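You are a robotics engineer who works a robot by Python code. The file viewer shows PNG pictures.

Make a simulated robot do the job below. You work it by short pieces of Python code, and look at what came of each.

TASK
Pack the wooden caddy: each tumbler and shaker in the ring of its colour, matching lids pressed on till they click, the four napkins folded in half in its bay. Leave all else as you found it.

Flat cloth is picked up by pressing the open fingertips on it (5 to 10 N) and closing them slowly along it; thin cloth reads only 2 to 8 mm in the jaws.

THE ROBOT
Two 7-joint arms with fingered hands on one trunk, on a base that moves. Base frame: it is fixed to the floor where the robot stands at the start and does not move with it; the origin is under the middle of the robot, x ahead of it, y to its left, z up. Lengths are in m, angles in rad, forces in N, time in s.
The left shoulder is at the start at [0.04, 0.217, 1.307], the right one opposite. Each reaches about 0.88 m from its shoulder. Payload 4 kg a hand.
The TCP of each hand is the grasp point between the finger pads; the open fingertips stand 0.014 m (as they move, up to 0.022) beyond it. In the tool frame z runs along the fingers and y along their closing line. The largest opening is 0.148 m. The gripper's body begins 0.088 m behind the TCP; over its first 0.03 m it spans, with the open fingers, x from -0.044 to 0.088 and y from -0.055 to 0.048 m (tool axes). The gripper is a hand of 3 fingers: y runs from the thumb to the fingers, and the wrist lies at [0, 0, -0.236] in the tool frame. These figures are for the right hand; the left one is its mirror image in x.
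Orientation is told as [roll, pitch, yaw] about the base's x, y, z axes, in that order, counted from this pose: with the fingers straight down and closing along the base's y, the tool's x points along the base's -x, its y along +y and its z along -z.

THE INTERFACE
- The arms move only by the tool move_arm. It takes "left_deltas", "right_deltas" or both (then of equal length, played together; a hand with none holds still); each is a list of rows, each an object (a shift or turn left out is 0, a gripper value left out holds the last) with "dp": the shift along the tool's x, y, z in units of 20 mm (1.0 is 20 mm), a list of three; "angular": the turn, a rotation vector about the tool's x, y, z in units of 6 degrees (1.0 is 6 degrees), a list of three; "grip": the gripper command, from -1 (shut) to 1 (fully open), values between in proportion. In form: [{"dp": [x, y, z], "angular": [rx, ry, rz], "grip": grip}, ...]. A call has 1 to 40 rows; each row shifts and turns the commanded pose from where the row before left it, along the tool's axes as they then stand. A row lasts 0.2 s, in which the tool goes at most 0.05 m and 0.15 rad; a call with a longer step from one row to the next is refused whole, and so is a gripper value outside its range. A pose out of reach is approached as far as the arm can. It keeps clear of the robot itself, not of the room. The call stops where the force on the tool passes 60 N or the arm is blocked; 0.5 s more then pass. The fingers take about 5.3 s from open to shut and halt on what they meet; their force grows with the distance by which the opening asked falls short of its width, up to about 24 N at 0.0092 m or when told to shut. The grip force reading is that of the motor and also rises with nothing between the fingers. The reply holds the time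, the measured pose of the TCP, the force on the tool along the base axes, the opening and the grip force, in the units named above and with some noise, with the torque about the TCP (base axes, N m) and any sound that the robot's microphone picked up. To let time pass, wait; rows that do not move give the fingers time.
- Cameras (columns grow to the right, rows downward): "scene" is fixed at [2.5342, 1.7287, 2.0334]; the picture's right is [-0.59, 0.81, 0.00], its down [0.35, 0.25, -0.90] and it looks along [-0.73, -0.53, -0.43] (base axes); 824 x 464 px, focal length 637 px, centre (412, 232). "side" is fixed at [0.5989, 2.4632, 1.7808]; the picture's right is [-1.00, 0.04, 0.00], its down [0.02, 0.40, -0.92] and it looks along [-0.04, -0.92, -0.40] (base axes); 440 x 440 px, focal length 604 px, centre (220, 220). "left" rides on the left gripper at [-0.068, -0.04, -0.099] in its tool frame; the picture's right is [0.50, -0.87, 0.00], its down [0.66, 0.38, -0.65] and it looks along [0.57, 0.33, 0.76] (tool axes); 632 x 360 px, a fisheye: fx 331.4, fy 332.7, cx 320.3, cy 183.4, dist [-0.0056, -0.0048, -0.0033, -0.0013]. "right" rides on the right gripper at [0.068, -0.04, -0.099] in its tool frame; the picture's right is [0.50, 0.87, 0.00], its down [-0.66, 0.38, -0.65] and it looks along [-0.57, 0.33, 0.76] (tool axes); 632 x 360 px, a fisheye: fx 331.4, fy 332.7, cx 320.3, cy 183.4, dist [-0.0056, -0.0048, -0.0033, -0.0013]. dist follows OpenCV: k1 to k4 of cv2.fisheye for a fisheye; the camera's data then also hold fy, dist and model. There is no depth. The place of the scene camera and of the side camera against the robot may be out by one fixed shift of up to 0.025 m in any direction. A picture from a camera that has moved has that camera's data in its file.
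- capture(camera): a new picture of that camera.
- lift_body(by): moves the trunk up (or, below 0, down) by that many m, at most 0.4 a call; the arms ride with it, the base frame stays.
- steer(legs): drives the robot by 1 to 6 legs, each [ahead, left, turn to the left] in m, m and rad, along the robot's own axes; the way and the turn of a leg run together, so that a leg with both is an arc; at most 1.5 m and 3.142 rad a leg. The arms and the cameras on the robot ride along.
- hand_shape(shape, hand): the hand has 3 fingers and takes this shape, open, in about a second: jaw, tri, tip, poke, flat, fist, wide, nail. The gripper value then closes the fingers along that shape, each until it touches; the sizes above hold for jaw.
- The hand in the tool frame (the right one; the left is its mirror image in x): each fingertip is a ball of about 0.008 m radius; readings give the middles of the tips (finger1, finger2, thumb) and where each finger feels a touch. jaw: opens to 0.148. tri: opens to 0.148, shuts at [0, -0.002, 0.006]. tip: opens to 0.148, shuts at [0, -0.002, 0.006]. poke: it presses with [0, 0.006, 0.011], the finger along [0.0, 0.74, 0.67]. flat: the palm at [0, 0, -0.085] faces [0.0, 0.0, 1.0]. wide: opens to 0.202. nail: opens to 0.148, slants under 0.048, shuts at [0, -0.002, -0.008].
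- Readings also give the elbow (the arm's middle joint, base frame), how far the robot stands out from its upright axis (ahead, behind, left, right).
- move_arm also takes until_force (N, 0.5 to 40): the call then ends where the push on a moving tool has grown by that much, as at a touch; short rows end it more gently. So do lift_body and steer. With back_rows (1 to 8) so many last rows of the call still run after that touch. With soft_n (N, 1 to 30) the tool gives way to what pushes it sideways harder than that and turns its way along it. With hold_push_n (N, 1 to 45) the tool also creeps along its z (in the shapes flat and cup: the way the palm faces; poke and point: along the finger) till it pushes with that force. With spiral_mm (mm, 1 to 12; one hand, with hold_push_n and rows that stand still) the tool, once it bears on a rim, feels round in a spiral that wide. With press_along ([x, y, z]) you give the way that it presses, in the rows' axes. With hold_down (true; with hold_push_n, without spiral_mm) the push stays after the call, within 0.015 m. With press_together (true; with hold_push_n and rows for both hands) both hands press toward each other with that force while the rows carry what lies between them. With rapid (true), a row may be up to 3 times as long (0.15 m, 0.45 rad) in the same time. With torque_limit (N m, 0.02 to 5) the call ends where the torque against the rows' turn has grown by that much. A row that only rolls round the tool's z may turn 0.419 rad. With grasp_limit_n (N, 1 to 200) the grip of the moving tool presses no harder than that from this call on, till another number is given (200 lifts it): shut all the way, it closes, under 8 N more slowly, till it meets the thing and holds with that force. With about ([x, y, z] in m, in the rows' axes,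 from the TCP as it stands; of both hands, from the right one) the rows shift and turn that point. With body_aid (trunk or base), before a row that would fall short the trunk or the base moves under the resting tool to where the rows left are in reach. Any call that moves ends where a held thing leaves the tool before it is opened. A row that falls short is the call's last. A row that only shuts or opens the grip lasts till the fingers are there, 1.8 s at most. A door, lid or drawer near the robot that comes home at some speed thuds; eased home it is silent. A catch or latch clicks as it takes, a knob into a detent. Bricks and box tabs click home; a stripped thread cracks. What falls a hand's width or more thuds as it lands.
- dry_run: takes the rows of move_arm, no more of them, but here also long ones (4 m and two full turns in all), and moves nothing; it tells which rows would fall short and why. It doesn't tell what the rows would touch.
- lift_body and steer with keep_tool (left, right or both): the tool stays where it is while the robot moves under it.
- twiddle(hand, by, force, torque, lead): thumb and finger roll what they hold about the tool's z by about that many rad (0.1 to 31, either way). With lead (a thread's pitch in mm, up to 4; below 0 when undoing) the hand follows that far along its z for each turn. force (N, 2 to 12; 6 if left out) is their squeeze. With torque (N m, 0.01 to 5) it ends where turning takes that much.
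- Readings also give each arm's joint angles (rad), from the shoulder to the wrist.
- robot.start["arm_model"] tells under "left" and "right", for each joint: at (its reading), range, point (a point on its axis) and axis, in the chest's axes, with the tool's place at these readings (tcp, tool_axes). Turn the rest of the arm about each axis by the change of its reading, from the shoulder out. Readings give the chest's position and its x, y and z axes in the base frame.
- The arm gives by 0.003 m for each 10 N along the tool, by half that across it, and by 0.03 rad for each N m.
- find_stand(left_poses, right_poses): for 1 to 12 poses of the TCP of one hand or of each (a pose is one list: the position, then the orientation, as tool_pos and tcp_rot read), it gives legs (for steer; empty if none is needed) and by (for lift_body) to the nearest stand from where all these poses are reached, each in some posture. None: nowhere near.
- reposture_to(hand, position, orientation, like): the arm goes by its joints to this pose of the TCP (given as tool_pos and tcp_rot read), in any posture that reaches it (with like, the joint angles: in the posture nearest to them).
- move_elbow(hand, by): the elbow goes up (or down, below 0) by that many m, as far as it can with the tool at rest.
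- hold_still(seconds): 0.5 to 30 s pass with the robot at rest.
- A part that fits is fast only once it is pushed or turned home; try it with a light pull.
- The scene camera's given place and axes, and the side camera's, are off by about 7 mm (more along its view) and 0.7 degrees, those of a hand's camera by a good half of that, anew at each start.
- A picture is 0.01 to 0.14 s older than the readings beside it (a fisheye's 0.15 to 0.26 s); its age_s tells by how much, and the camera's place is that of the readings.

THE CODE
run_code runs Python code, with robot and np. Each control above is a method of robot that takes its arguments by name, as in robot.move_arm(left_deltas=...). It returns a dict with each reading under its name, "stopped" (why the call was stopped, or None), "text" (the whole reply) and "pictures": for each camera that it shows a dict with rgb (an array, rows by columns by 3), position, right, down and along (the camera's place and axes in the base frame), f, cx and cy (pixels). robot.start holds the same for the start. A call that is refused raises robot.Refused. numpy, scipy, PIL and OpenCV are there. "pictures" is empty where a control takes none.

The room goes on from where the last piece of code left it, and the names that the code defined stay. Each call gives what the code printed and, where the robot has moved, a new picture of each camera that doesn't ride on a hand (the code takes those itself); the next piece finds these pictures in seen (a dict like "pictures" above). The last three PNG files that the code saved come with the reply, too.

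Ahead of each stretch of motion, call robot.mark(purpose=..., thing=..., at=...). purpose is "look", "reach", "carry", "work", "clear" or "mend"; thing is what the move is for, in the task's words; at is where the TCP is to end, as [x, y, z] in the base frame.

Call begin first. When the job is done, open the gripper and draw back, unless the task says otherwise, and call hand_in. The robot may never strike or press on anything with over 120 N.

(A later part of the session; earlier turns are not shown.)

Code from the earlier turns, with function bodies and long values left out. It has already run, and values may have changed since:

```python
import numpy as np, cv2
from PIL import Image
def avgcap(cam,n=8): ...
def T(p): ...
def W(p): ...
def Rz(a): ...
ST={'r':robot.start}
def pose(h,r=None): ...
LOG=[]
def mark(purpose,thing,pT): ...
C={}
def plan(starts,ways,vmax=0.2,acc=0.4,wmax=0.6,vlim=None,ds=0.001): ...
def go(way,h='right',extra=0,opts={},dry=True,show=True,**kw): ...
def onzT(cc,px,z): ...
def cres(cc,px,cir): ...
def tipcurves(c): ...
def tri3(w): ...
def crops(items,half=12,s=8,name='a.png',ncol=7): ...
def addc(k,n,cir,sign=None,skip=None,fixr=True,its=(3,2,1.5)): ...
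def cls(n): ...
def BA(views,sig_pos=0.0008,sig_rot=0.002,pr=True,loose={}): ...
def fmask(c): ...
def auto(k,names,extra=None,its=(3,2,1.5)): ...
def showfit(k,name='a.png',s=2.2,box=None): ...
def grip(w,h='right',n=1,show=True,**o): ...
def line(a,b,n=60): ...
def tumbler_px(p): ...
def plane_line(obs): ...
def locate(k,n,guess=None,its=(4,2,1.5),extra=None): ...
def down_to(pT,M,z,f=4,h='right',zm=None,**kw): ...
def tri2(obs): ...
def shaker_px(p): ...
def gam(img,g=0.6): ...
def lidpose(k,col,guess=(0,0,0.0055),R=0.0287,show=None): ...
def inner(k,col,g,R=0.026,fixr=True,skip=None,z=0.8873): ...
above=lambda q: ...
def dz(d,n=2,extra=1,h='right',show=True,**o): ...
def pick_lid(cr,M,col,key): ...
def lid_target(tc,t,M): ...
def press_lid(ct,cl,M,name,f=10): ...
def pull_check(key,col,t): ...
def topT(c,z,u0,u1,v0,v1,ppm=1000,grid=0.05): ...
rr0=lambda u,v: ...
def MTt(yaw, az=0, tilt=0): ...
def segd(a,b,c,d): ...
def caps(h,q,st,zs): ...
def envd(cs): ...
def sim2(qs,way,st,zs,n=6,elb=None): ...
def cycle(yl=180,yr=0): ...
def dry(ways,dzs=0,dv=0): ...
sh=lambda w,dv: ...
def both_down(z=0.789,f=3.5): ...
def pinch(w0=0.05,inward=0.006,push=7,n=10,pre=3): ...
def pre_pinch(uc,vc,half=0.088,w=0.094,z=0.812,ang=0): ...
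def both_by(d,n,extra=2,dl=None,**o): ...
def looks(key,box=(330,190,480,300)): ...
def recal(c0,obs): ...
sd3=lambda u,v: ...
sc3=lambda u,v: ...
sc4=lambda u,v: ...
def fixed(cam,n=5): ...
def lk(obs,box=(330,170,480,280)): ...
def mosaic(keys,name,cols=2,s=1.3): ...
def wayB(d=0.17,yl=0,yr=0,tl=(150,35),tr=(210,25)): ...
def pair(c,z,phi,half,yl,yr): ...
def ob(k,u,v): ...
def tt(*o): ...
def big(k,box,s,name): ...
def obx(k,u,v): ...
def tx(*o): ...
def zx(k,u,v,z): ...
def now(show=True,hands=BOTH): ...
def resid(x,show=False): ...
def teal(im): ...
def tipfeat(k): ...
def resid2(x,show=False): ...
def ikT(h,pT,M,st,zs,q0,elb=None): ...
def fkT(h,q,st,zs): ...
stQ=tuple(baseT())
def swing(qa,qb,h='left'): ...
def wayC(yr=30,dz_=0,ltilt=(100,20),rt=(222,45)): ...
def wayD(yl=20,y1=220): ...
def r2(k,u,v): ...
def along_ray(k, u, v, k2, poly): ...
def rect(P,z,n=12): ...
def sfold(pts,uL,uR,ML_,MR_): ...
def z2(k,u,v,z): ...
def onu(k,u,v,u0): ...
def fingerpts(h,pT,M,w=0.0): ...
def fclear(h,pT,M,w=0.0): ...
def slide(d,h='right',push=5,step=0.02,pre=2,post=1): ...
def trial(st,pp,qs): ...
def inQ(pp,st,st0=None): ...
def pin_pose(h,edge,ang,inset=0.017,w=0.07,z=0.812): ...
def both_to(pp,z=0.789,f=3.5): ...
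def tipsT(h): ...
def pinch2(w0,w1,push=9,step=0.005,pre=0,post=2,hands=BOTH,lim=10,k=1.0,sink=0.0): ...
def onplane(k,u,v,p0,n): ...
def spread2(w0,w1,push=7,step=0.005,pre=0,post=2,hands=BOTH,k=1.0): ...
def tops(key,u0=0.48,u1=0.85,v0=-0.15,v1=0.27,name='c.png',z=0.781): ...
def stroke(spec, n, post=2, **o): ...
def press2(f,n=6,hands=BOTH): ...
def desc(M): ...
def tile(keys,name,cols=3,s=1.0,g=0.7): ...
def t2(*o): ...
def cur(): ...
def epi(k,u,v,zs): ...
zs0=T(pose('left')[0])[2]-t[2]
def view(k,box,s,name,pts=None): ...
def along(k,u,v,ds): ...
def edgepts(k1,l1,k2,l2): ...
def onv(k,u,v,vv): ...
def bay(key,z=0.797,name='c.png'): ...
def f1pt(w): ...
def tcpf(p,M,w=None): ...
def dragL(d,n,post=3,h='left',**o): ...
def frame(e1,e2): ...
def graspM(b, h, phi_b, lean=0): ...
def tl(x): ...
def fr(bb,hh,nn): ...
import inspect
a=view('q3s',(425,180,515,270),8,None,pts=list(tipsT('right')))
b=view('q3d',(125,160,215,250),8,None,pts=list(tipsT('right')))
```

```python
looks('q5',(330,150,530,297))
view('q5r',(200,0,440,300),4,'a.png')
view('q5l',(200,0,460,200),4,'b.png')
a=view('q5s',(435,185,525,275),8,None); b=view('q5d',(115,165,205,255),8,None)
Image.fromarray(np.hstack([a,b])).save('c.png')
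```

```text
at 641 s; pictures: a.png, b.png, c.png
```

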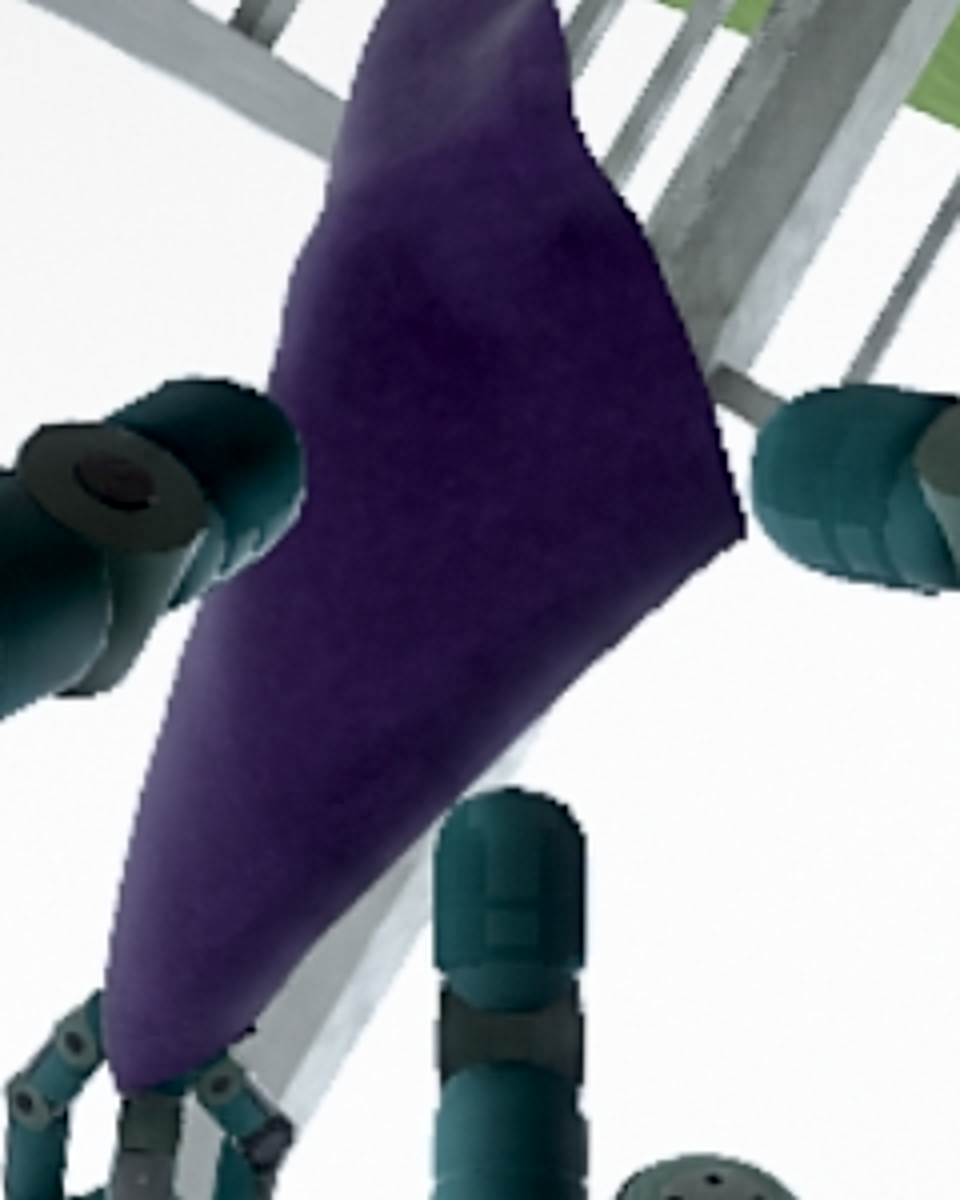

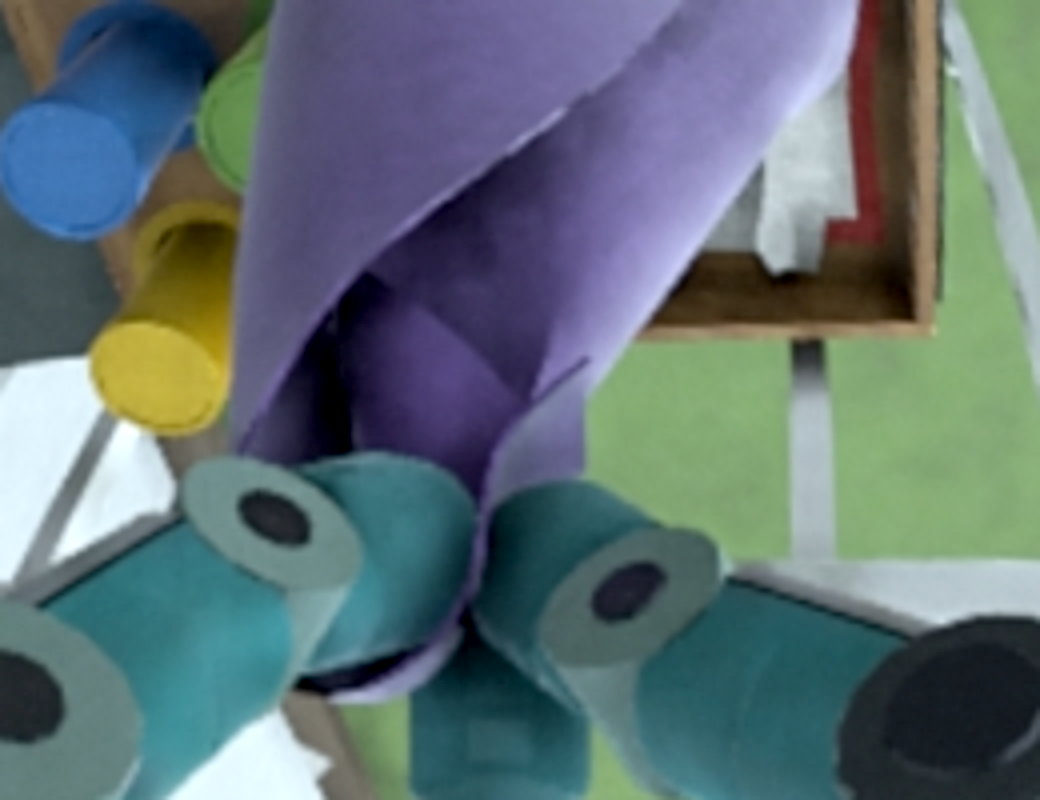

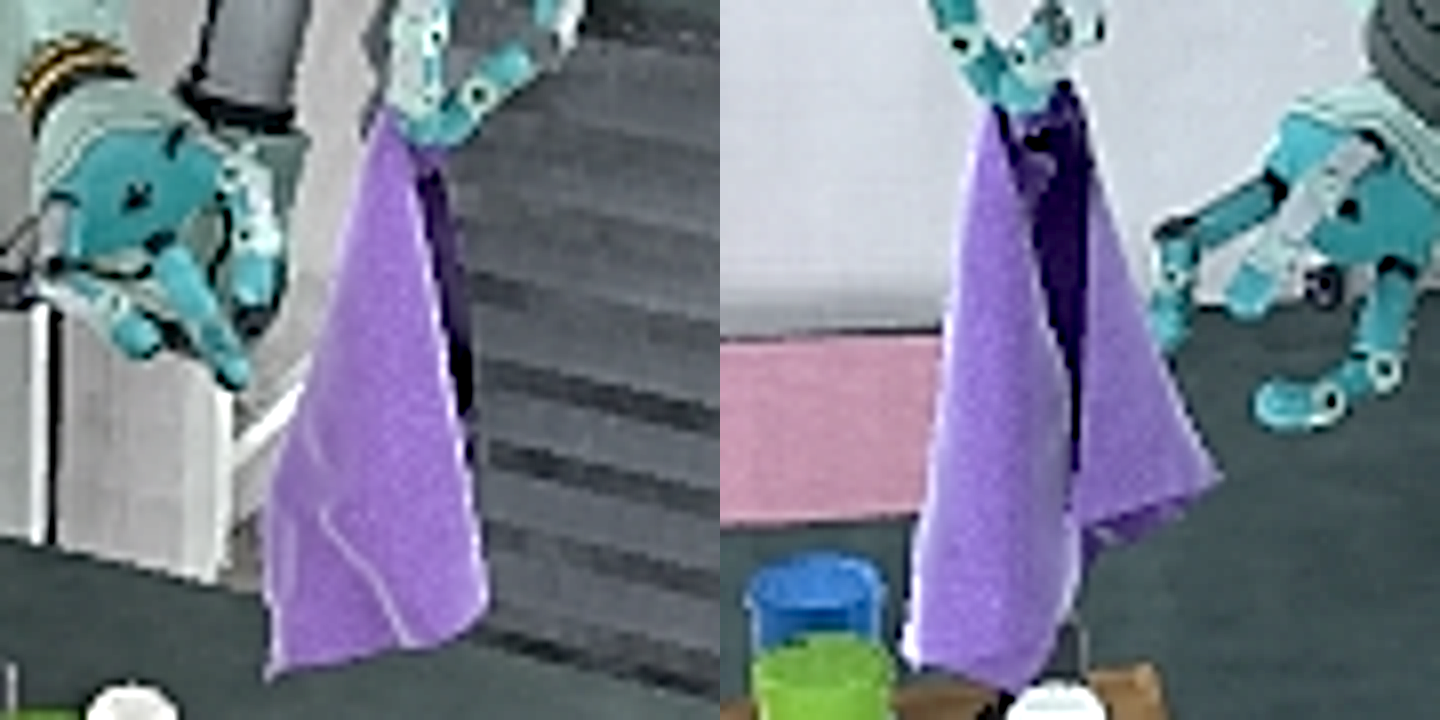

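```python
print('near tip',tx(('q5r',745,535),('q5d',1222-720,478)))
print('B?',tx(('q5s',468,415),('q5d',1075-720,470)))
print('B? 2',tx(('q5s',472,460),('q5d',1078-720,525)))
print('D?',tx(('q5s',487,600),('q5d',1030-720,688)), tx(('q5s',487,600),('q5d',1075-720,610)))
print('far tip',tx(('q5s',410,645),('q5d',905-720,660)),tx(('q5s',270,680),('q5d',905-720,660)))
s=avgcap('scene',30);d=avgcap('side',30);C['q6s']=s;C['q6d']=d
a=view('q6s',(455,195,515,275),12,None); b=view('q6d',(130,172,190,252),12,None)
Image.fromarray(np.hstack([a,b])).save('c.png')
```

```text
near tip ([0.757, 0.588, 1.019], 0.3)
B? ([0.817, 0.636, 1.053], 1.5)
B? 2 ([0.818, 0.64, 1.032], 1.6)
D? ([0.84, 0.659, 0.975], 2.1) ([0.826, 0.649, 0.984], 3.2)
far tip ([0.888, 0.641, 0.977], 0.3) ([0.887, 0.574, 0.943], 0.2)
at 641 s; pictures: c.png
```

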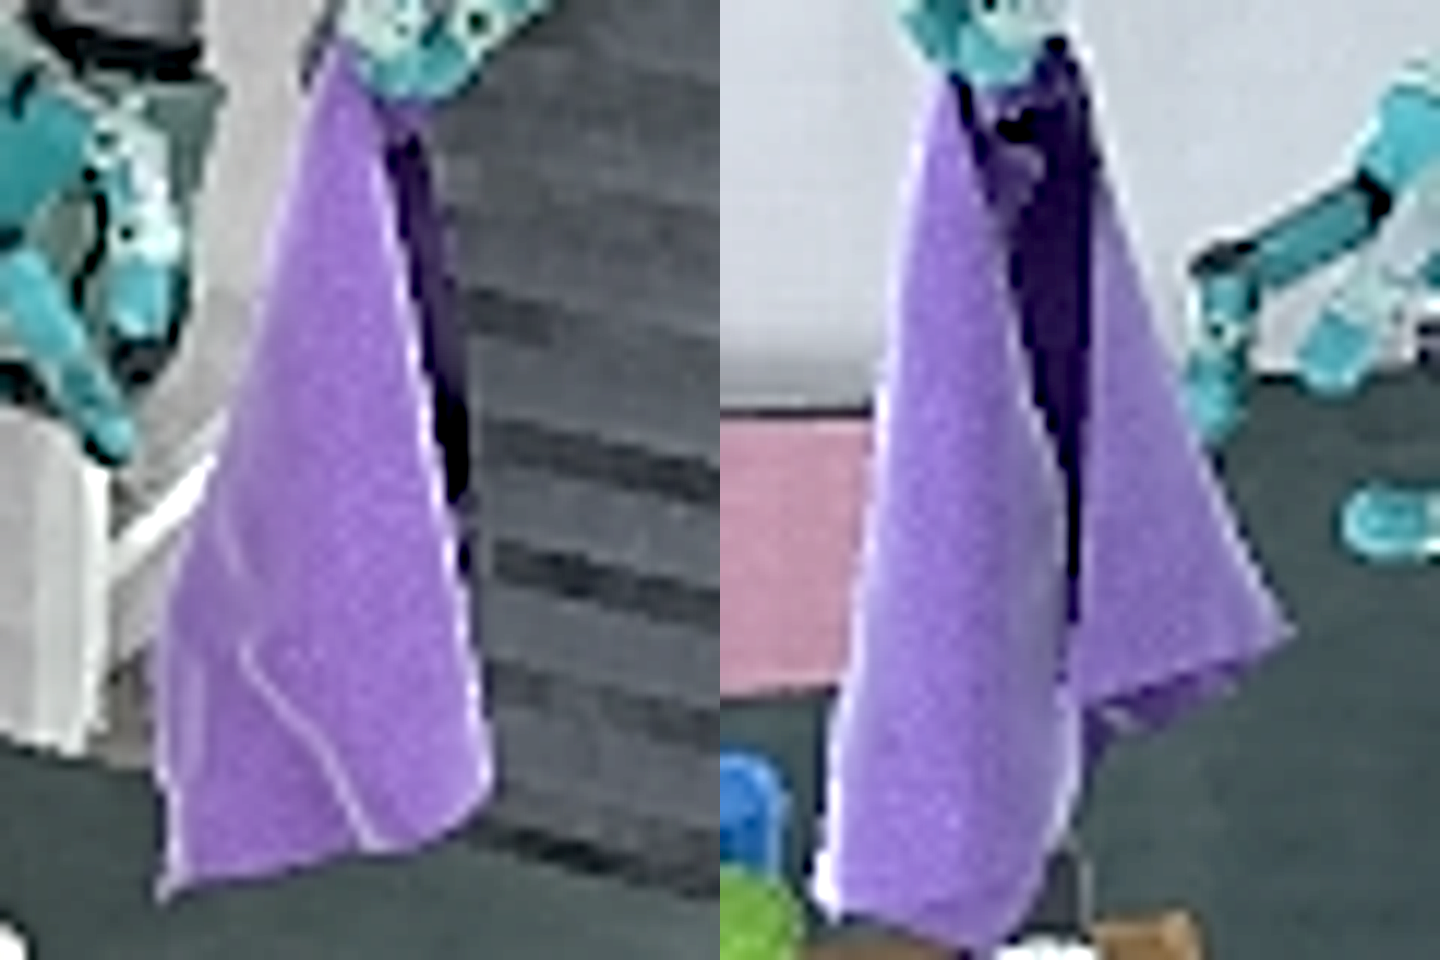

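```python
way=[('a',{'left':((0.83,0.615,1.21),MTt(140,133,20))}),('b',{'left':((0.83,0.615,1.21),MTt(85,137,27))}),('c',{'left':((0.83,0.615,1.21),MTt(35,140,35))})]
sim2(cur(),way,stQ,zs0)
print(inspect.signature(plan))
```

```text
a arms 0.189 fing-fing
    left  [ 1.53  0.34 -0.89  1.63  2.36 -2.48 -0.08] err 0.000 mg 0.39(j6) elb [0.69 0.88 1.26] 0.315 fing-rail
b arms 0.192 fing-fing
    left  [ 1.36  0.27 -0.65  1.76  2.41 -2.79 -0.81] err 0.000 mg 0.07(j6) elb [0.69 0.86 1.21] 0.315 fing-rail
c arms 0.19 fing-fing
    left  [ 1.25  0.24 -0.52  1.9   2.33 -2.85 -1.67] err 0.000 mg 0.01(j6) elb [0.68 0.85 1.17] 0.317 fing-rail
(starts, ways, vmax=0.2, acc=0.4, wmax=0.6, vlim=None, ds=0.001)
at 641 s; pictures: none, as the robot has not moved
```

```python
for az,tl,pos in [(152,40,(0.83,0.615,1.21)),(150,45,(0.84,0.615,1.21)),(160,40,(0.84,0.615,1.21)),(152,35,(0.85,0.615,1.20))]:
    way=[('a',{'left':(pos,MTt(140,138,25))}),('b',{'left':(pos,MTt(85,145,33))}),('c %d %d'%(az,tl),{'left':(pos,MTt(35,az,tl))})]
    sim2(cur(),way,stQ,zs0)
    print(dry({'left':[w[1]['left'] for w in way]})[:200])
```

```text
a arms 0.189 fing-fing
    left  [ 1.48  0.36 -0.85  1.73  2.26 -2.44 -0.09] err 0.000 mg 0.43(j6) elb [0.69 0.88 1.25] 0.316 fing-rail
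b arms 0.189 fing-fing
    left  [ 1.32  0.28 -0.63  1.89  2.27 -2.74 -0.85] err 0.000 mg 0.12(j6) elb [0.69 0.86 1.19] 0.317 fing-rail
c 152 40 arms 0.185 fing-fing
    left  [ 1.24  0.25 -0.59  2.02  2.19 -2.85 -1.65] err 0.000 mg 0.01(j6) elb [0.68 0.85 1.17] 0.318 fing-rail
every row is in reach
left fingertips at the last pose, as now bent (base frame): [[0.742, 0.736, 1.203], [0.733, 0.724, 1.2], [0.741, 0.722, 1.207]]
a arms 0.19 fing-fing
    left  [ 1.47  0.35 -0.83  1.69  2.24 -2.44 -0.12] err 0.000 mg 0.42(j6) elb [0.69 0.88 1.24] 0.31 fing-rail
b arms 0.192 fing-fing
    left  [ 1.31  0.27 -0.61  1.85  2.24 -2.74 -0.89] err 0.000 mg 0.12(j6) elb [0.69 0.86 1.19] 0.31 fing-rail
c 150 45 arms 0.188 fing-fing
    left  [ 1.15  0.19 -0.47  2.05  2.06 -2.85 -1.78] err 0.000 mg 0.01(j6) elb [0.67 0.83 1.13] 0.293 up-table
every row is in reach
left fingertips at the last pose, as now bent (base frame): [[0.752, 0.737, 1.203], [0.743, 0.725, 1.2], [0.751, 0.723, 1.208]]
a arms 0.19 fing-fing
    left  [ 1.47  0.35 -0.83  1.69  2.24 -2.44 -0.12] err 0.000 mg 0.42(j6) elb [0.69 0.88 1.24] 0.31 fing-rail
b arms 0.192 fing-fing
    left  [ 1.31  0.27 -0.61  1.85  2.24 -2.74 -0.89] err 0.000 mg 0.12(j6) elb [0.69 0.86 1.19] 0.31 fing-rail
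c 160 40 arms 0.186 fing-fing
    left  [ 1.29  0.26 -0.68  1.99  2.14 -2.85 -1.65] err 0.000 mg 0.01(j6) elb [0.69 0.85 1.18] 0.312 fing-rail
every row is in reach
left fingertips at the last pose, as now bent (base frame): [[0.752, 0.738, 1.204], [0.743, 0.726, 1.2], [0.751, 0.724, 1.207]]
a arms 0.189 fing-fing
    left  [ 1.44  0.34 -0.82  1.66  2.2  -2.44 -0.17] err 0.000 mg 0.42(j6) elb [0.69 0.88 1.23] 0.295 fing-rail
b arms 0.19 fing-fing
    left  [ 1.28  0.25 -0.59  1.82  2.17 -2.73 -0.95] err 0.000 mg 0.13(j6) elb [0.68 0.85 1.18] 0.296 fing-rail
c 152 35 arms 0.187 fing-fing
    left  [ 1.26  0.23 -0.6   1.88  2.19 -2.85 -1.73] err 0.000 mg 0.01(j6) elb [0.68 0.84 1.17] 0.297 fing-rail
every row is in reach
left fingertips at the last pose, as now bent (base frame): [[0.761, 0.739, 1.192], [0.752, 0.727, 1.19], [0.76, 0.725, 1.196]]
at 641 s; pictures: scene, side
```

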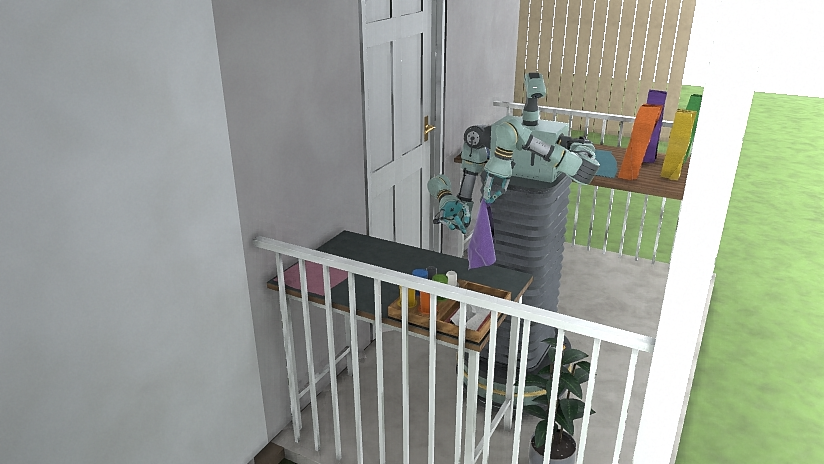

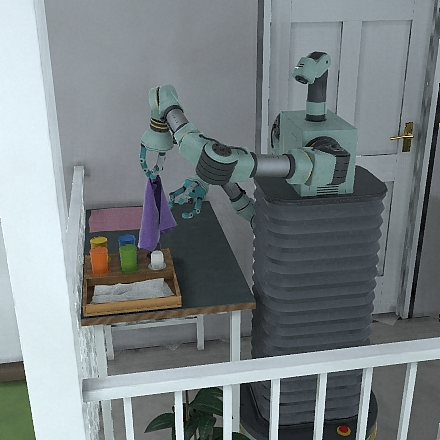

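```python
pos=(0.84,0.615,1.21)
mark('carry','purple napkin',pos)
r=go([(pos,MTt(140,138,25)),(pos,MTt(90,145,34)),(pos,MTt(45,150,42))],h='left',extra=6,vmax=0.08,wmax=0.55)
import time
time.sleep(2.0)
looks('q7',(330,150,530,297))
```

```text
rows 33
t 647.3 stopped: None | base [0.2008, 0.6097, 0.119] chest z 1.257
  left T [0.8406 0.615  1.2099] rpy [-41.  -10.   48.5] F [2.8, 0.5, 1.8] M [0.04, 0.51, -0.14] w 0.0 gf 10.1 q [1.302, 0.347, -0.712, 2.0, 1.894, -2.4, -1.798] elb [0.68 0.89 1.19]
  extra {'left_mean force': [2.58, 0.31, 1.74], 'right_mean force': [-0.33, -1.62, -2.09], "left joints allow a turn about the tool's z of": [1.396, -4.887], 'stops so far': '1, the hardest at 64 N'}
at 650 s; pictures: scene, side, a.png, b.png, c.png
```

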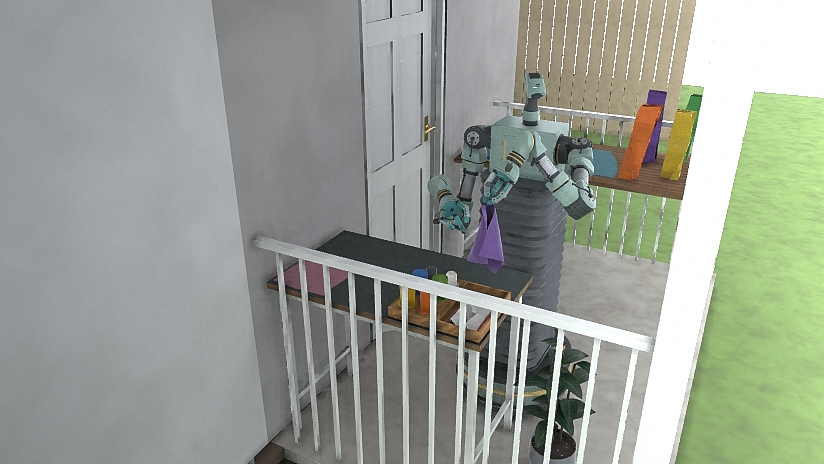

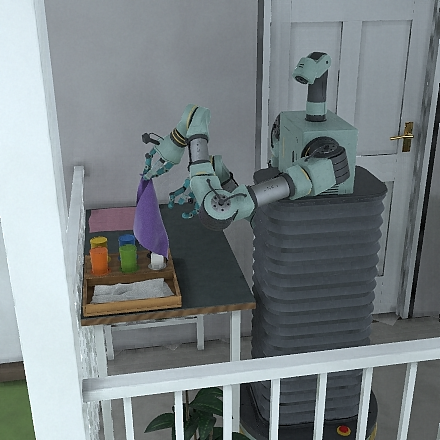

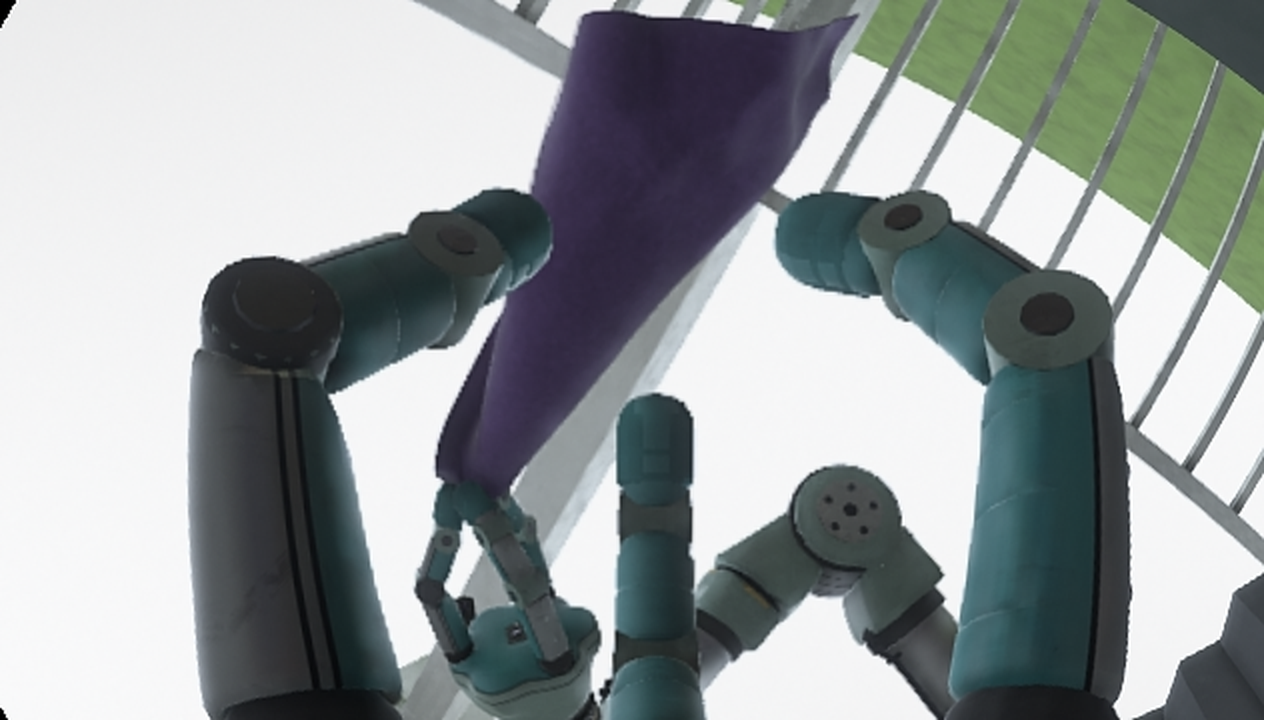

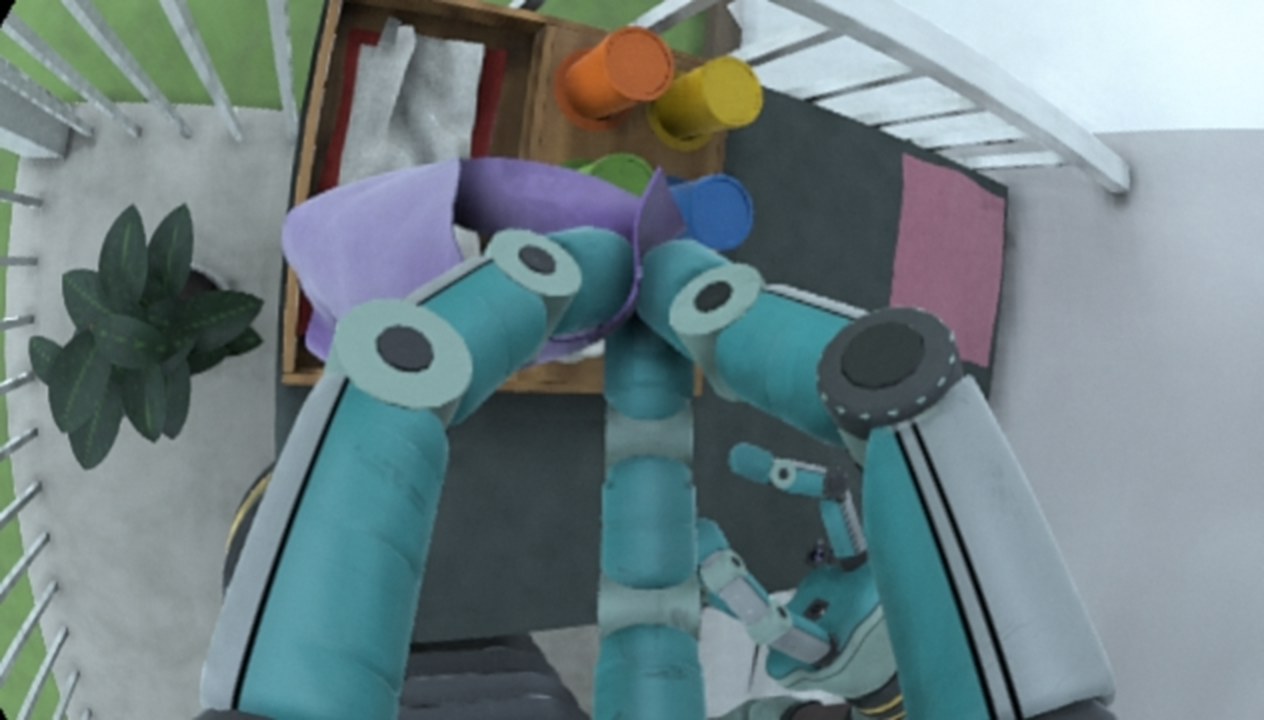

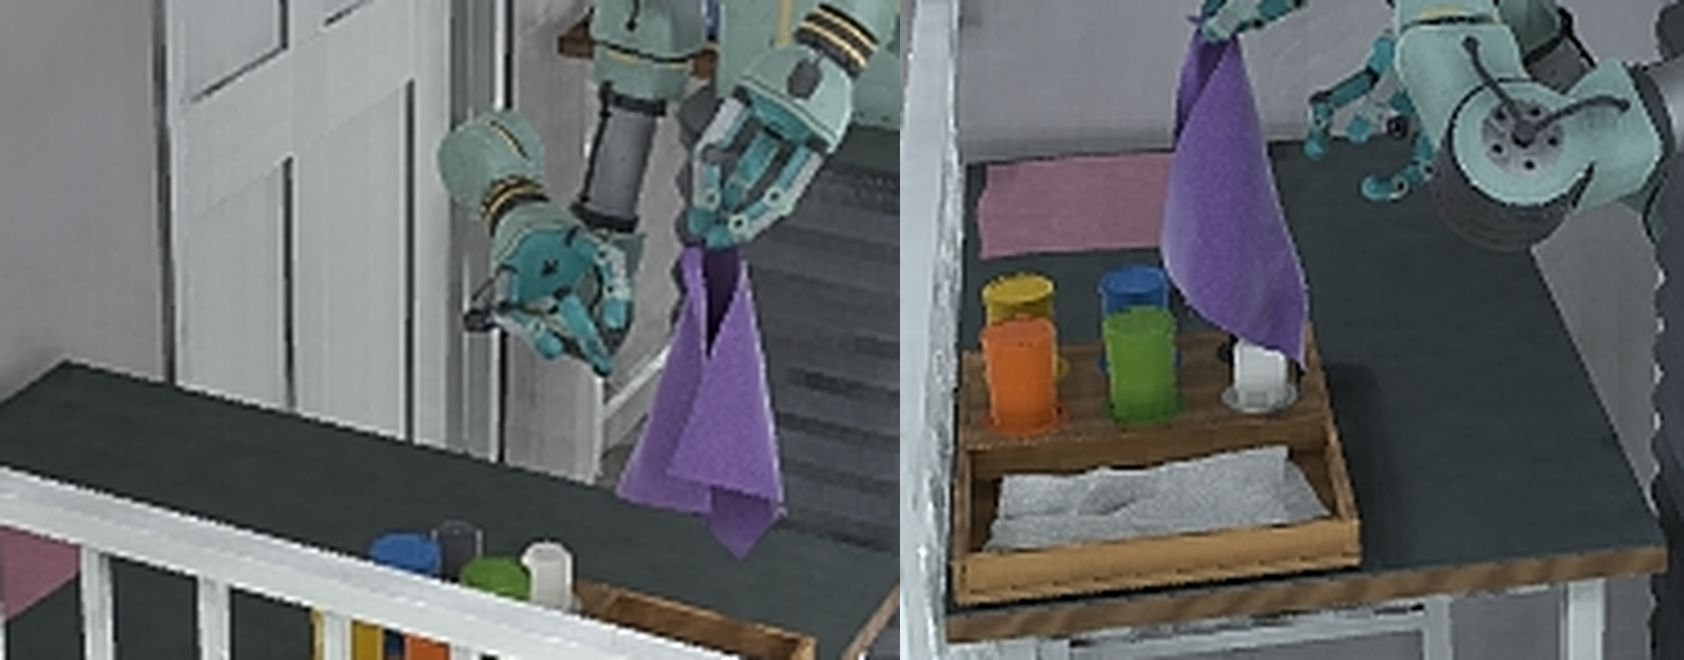

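```python
looks('q8',(330,150,530,297))
s=avgcap('scene',20);d=avgcap('side',20);C['q8s']=s;C['q8d']=d
view('q8r',(180,0,420,300),4,'a.png')
a=view('q8s',(455,195,515,275),12,None); b=view('q8d',(122,172,182,252),12,None)
Image.fromarray(np.hstack([a,b])).save('c.png')
```

```text
at 650 s; pictures: b.png, a.png, c.png
```

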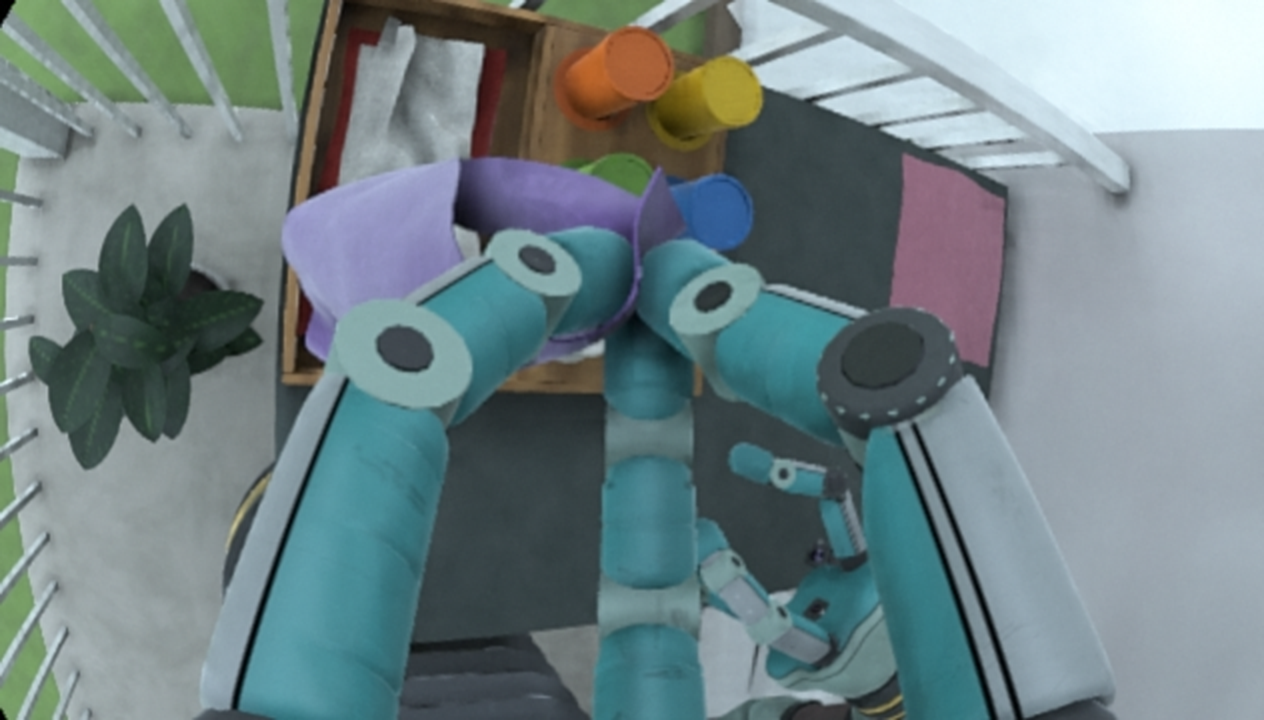

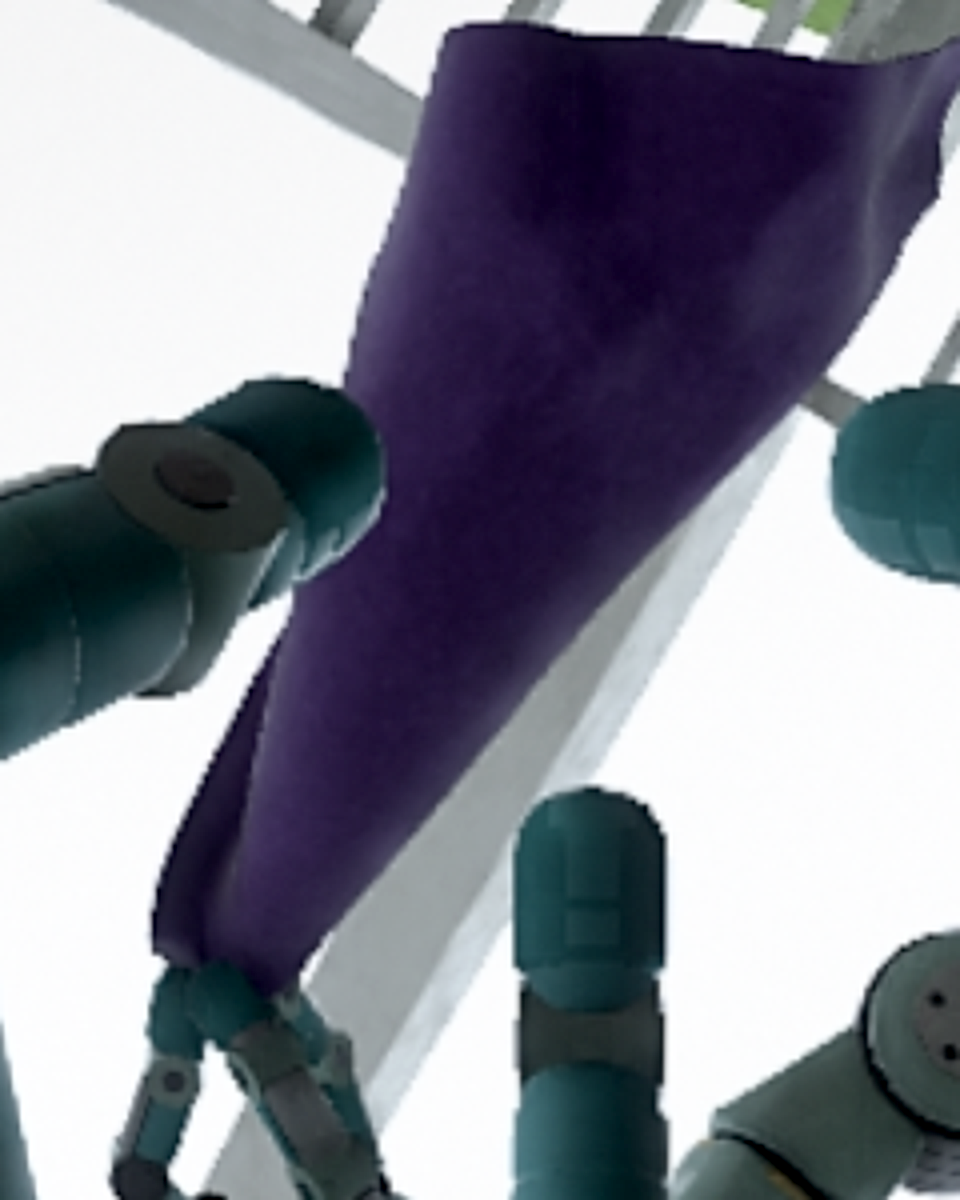

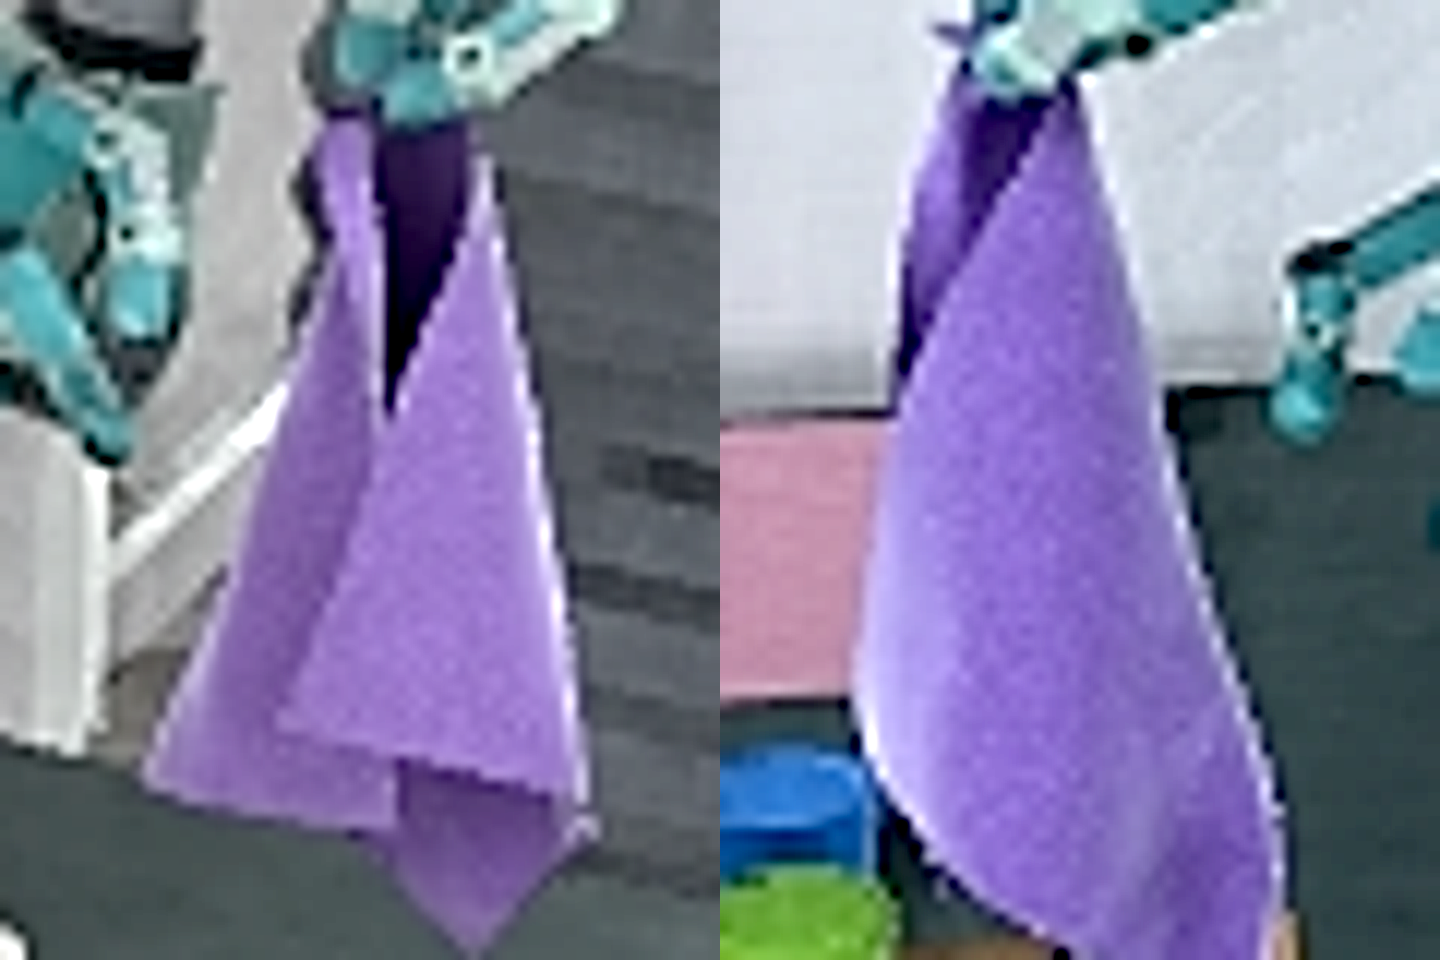

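```python
view('q8l',(130,60,350,200),6,'b.png')
L2=lambda u,v:('q8l',(u/2-130)*6,(v/2-60)*6)
print('B',tx(L2(460,160),('q8s',275,728)))
print('fold',tx(L2(285,235),('q8s',585,810)))
print('D',tx(L2(460,195),('q8s',395,830)))
print('Dfold',tx(('q8r',450,30),('q8s',143,778)))
print('low',tx(('q8r',(857/2-180)*4,15/2*4),('q8s',475,955)))
print(edgepts('q8l',[L2(*p)[1:] for p in [(455,200),(453,230),(462,258)]],'q8s',[(275,728),(340,570),(395,410),(440,280),(480,160)]))
print(edgepts('q8l',[L2(*p)[1:] for p in [(420,168),(380,175),(340,186),(300,206)]],'q8s',[(275,728),(400,758),(500,782),(585,810)]))
print(edgepts('q8l',[L2(*p)[1:] for p in [(480,158),(520,160),(560,168),(600,180),(630,195)]],'q8s',[(395,830),(300,815),(220,798),(143,778)]))
```

```text
B ([0.901, 0.613, 1.016], 0.7)
fold ([0.861, 0.693, 0.99], 1.3)
D ([0.883, 0.625, 0.984], 18.9)
Dfold ([0.863, 0.555, 0.968], 0.2)
low ([0.797, 0.64, 0.897], 0.1)
[([0.871, 0.631, 1.1], 0.3), ([0.858, 0.638, 1.142], 0.2), ([0.852, 0.628, 1.108], 0.1)]
[([0.895, 0.632, 1.013], 0.2), ([0.89, 0.65, 1.01], 0.7), ([0.884, 0.668, 1.006], 0.3), ([0.874, 0.686, 0.999], 0.8)]
[([0.907, 0.599, 0.993], 0.9), ([0.909, 0.579, 0.995], 1.1), ([0.907, 0.558, 0.998], 57.2), ([0.904, 0.537, 1.003], 125.7), ([0.898, 0.522, 1.008], 176.9)]
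at 650 s; pictures: b.png
```

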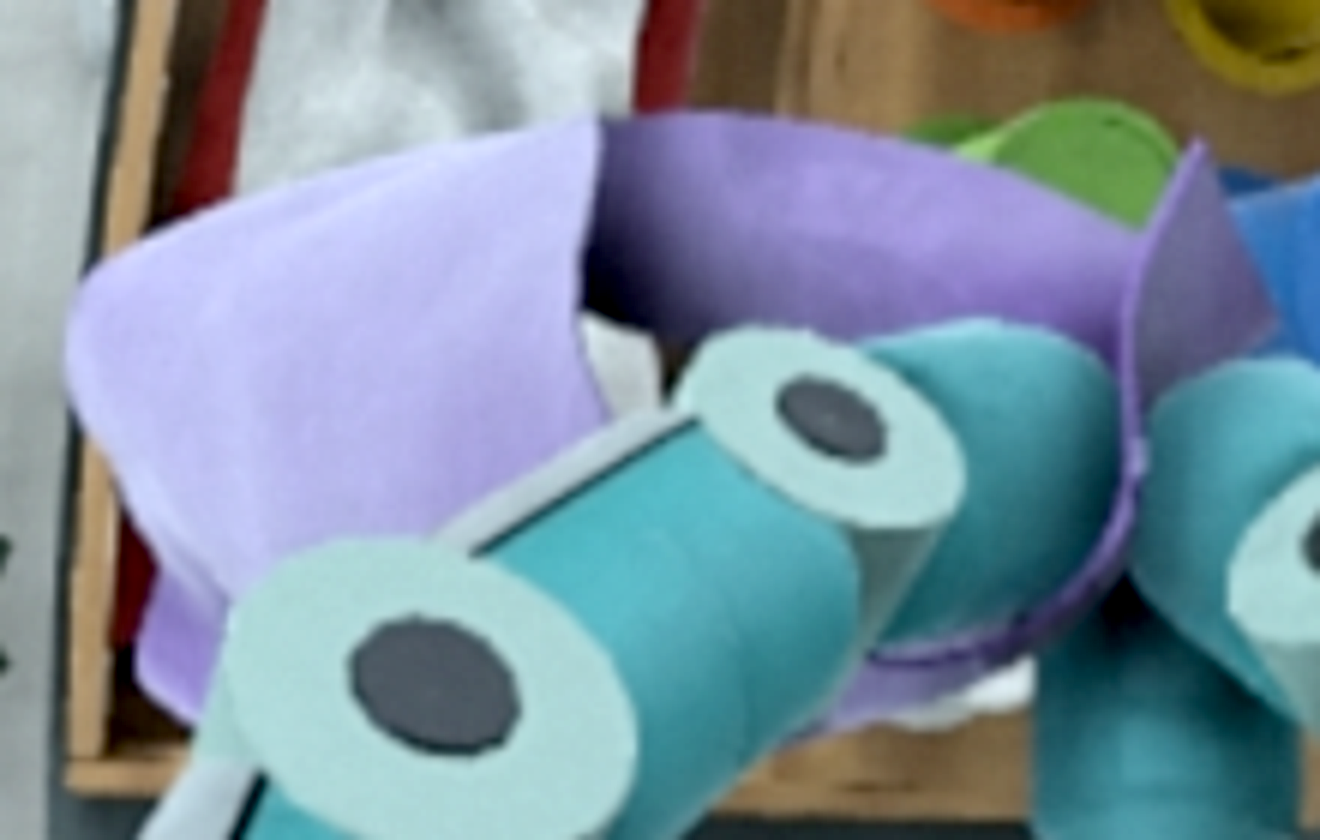

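```python
print(edgepts('q8l',[(600,120),(720,110),(900,140),(1000,170),(1100,215)],'q8s',[(375,130),(378,230),(388,400),(395,760),(395,830)]))
pL0=T(pose('left')[0]); B0=np.array([0.901,0.613,1.016])
eu=np.array([-0.33,0.2,0.92]); el=np.array([-0.29,0.94,-0.17])
def Rzd(a): return Rz(np.radians(a))
def gM(eu,el,roll):
    # tool z in the flap plane, square to the upper edge; odd finger toward the inside of the cone
    eu=np.array(eu,float)/np.linalg.norm(eu); z=np.array(el,float)-eu*np.dot(el,eu); z/=np.linalg.norm(z)
    n=np.cross(eu,z)  # to the left of the approach
    M=np.array([np.cross(n,z),n,z]).T
    return M@Rzd(roll),n
for dy in (-45,-55):
    pos=np.array([0.82,0.615,1.21]); R_=Rzd(dy)
    B=pos+R_@(B0-pL0); e1=R_@eu; e2=R_@el
    for roll in (-60,):
        M,n=gM(e1,e2,roll); print('dy',dy,'B',np.round(B,3),desc(M),'n',np.round(n,2))
        G=B+0.024*e1/np.linalg.norm(e1)+0.016*M[:,2]
        ML=R_@MTt(45,150,42)
        way=[('pre',{'left':(pos,ML),'right':(G-0.085*M[:,2],M)}),('grasp',{'right':(G,M)}),
             ('spread1',{'left':((0.925,0.645,1.195),MTt(25,125,42)),'right':((0.835,0.612,1.07),MTt(85,-138,45))}),
             ('spread2',{'left':((1.01,0.671,1.115),MTt(55,150,40)),'right':((0.822,0.67,1.115),MTt(60,215,20))}),
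             ('fold',{'left':((1.02,0.563,0.915),MTt(55,150,40)),'right':((0.82,0.563,0.915),MTt(60,215,19))}),
             ('end',{'left':((1.02,0.65,0.84),MTt(55,150,40)),'right':((0.82,0.65,0.84),MTt(60,215,19))})]
        sim2(cur(),way,stQ,zs0)
```

```text
[([0.881, 0.635, 1.121], 0.9), ([0.877, 0.63, 1.151], 0.9), ([0.871, 0.624, 1.182], 0.1), ([0.867, 0.622, 1.194], 1.6), ([0.865, 0.615, 1.196], 24.8)]
dy -45 B [0.861 0.571 1.016] (136, -120, 73) n [-0.87  0.41 -0.26]
pre arms 0.124 fing-fing
    left  [ 1.19  0.32 -0.41  1.74  2.3  -2.41 -2.66] err 0.000 mg 0.34(j7) elb [0.67 0.88 1.15] 0.312 up-table
    right [ 0.45  0.03  0.02  1.96  1.61 -1.8  -2.97] err 0.000 mg 0.04(j7) elb [0.51 0.34 0.94] 0.081 up-table
grasp arms 0.109 fing-fing
    right [ 0.57  0.21 -0.44  1.75  1.4  -1.19 -2.99] err 0.008 mg 0.01(j7) elb [0.54 0.28 0.97] 0.102 up-table
spread1 arms 0.07 fing-fing
    left  [ 1.19  0.21 -0.28  1.5   1.86 -2.39 -2.65] err 0.000 mg 0.35(j7) elb [0.68 0.84 1.15] 0.242 fing-rail
    right [ 0.84  0.06 -0.62  1.95  1.32 -2.14 -1.35] err 0.000 mg 0.46(j2) elb [0.61 0.34 1.03] 0.125 fing-cup
spread2 arms 0.016 fore-fing
    left  [ 1.1   0.09 -0.23  1.31  1.19 -2.06 -2.68] err 0.000 mg 0.33(j7) elb [0.67 0.8  1.12] 0.134 fing-rail
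    right [ 1.3  -0.11 -0.89  1.48  1.92 -2.53 -0.4 ] err 0.000 mg 0.29(j2) elb [0.67 0.41 1.18] 0.193 up-cup
fold arms 0.02 fore-fing
    left  [ 0.9  -0.06 -0.43  0.98  0.76 -1.34 -2.95] err 0.000 mg 0.05(j7) elb [0.63 0.75 1.05] 0.022 fing-rail
    right [ 0.76  0.07 -0.72  1.66  1.39 -2.31 -0.92] err 0.000 mg 0.47(j2) elb [0.59 0.34 1.01] 0.05 fing-cup
end arms 0.037 wr-hand
    left  [ 0.94  0.24 -0.93  0.89  1.09 -0.94 -2.99] err 0.001 mg 0.01(j7) elb [0.64 0.84 1.06] 0.022 fing-rail
    right [ 0.71 -0.1  -0.84  1.36  1.02 -1.93 -1.13] err 0.000 mg 0.30(j2) elb [0.57 0.41 1.  ] 0.05 fing-cup
dy -55 B [0.853 0.564 1.016] (126, -130, 73) n [-0.79  0.56 -0.26]
pre arms 0.124 fing-fing
    left  [ 1.22  0.31 -0.41  1.62  2.42 -2.46 -2.82] err 0.000 mg 0.19(j7) elb [0.68 0.88 1.16] 0.312 fing-rail
    right [ 0.35 -0.   -0.02  2.14  1.37 -1.72 -2.85] err 0.000 mg 0.15(j7) elb [0.47 0.35 0.92] 0.074 up-table
grasp arms 0.109 fing-fing
    right [ 0.42 -0.05 -0.18  1.89  1.16 -1.44 -2.99] err 0.000 mg 0.01(j7) elb [0.5  0.37 0.94] 0.085 up-table
spread1 arms 0.071 fing-fing
    left  [ 1.19  0.21 -0.29  1.5   1.86 -2.38 -2.65] err 0.000 mg 0.35(j7) elb [0.68 0.84 1.15] 0.242 fing-rail
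    right [ 0.66 -0.37 -0.19  1.95  1.16 -2.53 -1.65] err 0.000 mg 0.04(j2) elb [0.55 0.48 1.01] 0.101 up-table
spread2 arms 0.016 fore-fing
    left  [ 1.1   0.1  -0.24  1.31  1.19 -2.06 -2.68] err 0.000 mg 0.33(j7) elb [0.67 0.8  1.12] 0.134 fing-rail
    right [ 1.22 -0.18 -0.76  1.48  1.98 -2.78 -0.29] err 0.001 mg 0.08(j6) elb [0.66 0.43 1.16] 0.182 up-table
fold arms 0.02 fore-fing
    left  [ 0.9  -0.05 -0.43  0.98  0.76 -1.34 -2.95] err 0.000 mg 0.05(j7) elb [0.63 0.75 1.05] 0.022 fing-rail
    right [ 0.63 -0.12 -0.45  1.66  1.25 -2.53 -1.05] err 0.000 mg 0.28(j2) elb [0.56 0.4  0.98] 0.05 fing-cup
end arms 0.037 wr-hand
    left  [ 0.94  0.24 -0.93  0.89  1.09 -0.94 -2.99] err 0.001 mg 0.01(j7) elb [0.64 0.84 1.06] 0.022 fing-rail
    right [ 0.63 -0.19 -0.67  1.36  0.9  -2.   -1.24] err 0.000 mg 0.22(j2) elb [0.55 0.43 0.98] 0.05 fing-cup
at 650 s; pictures: none, as the robot has not moved
```

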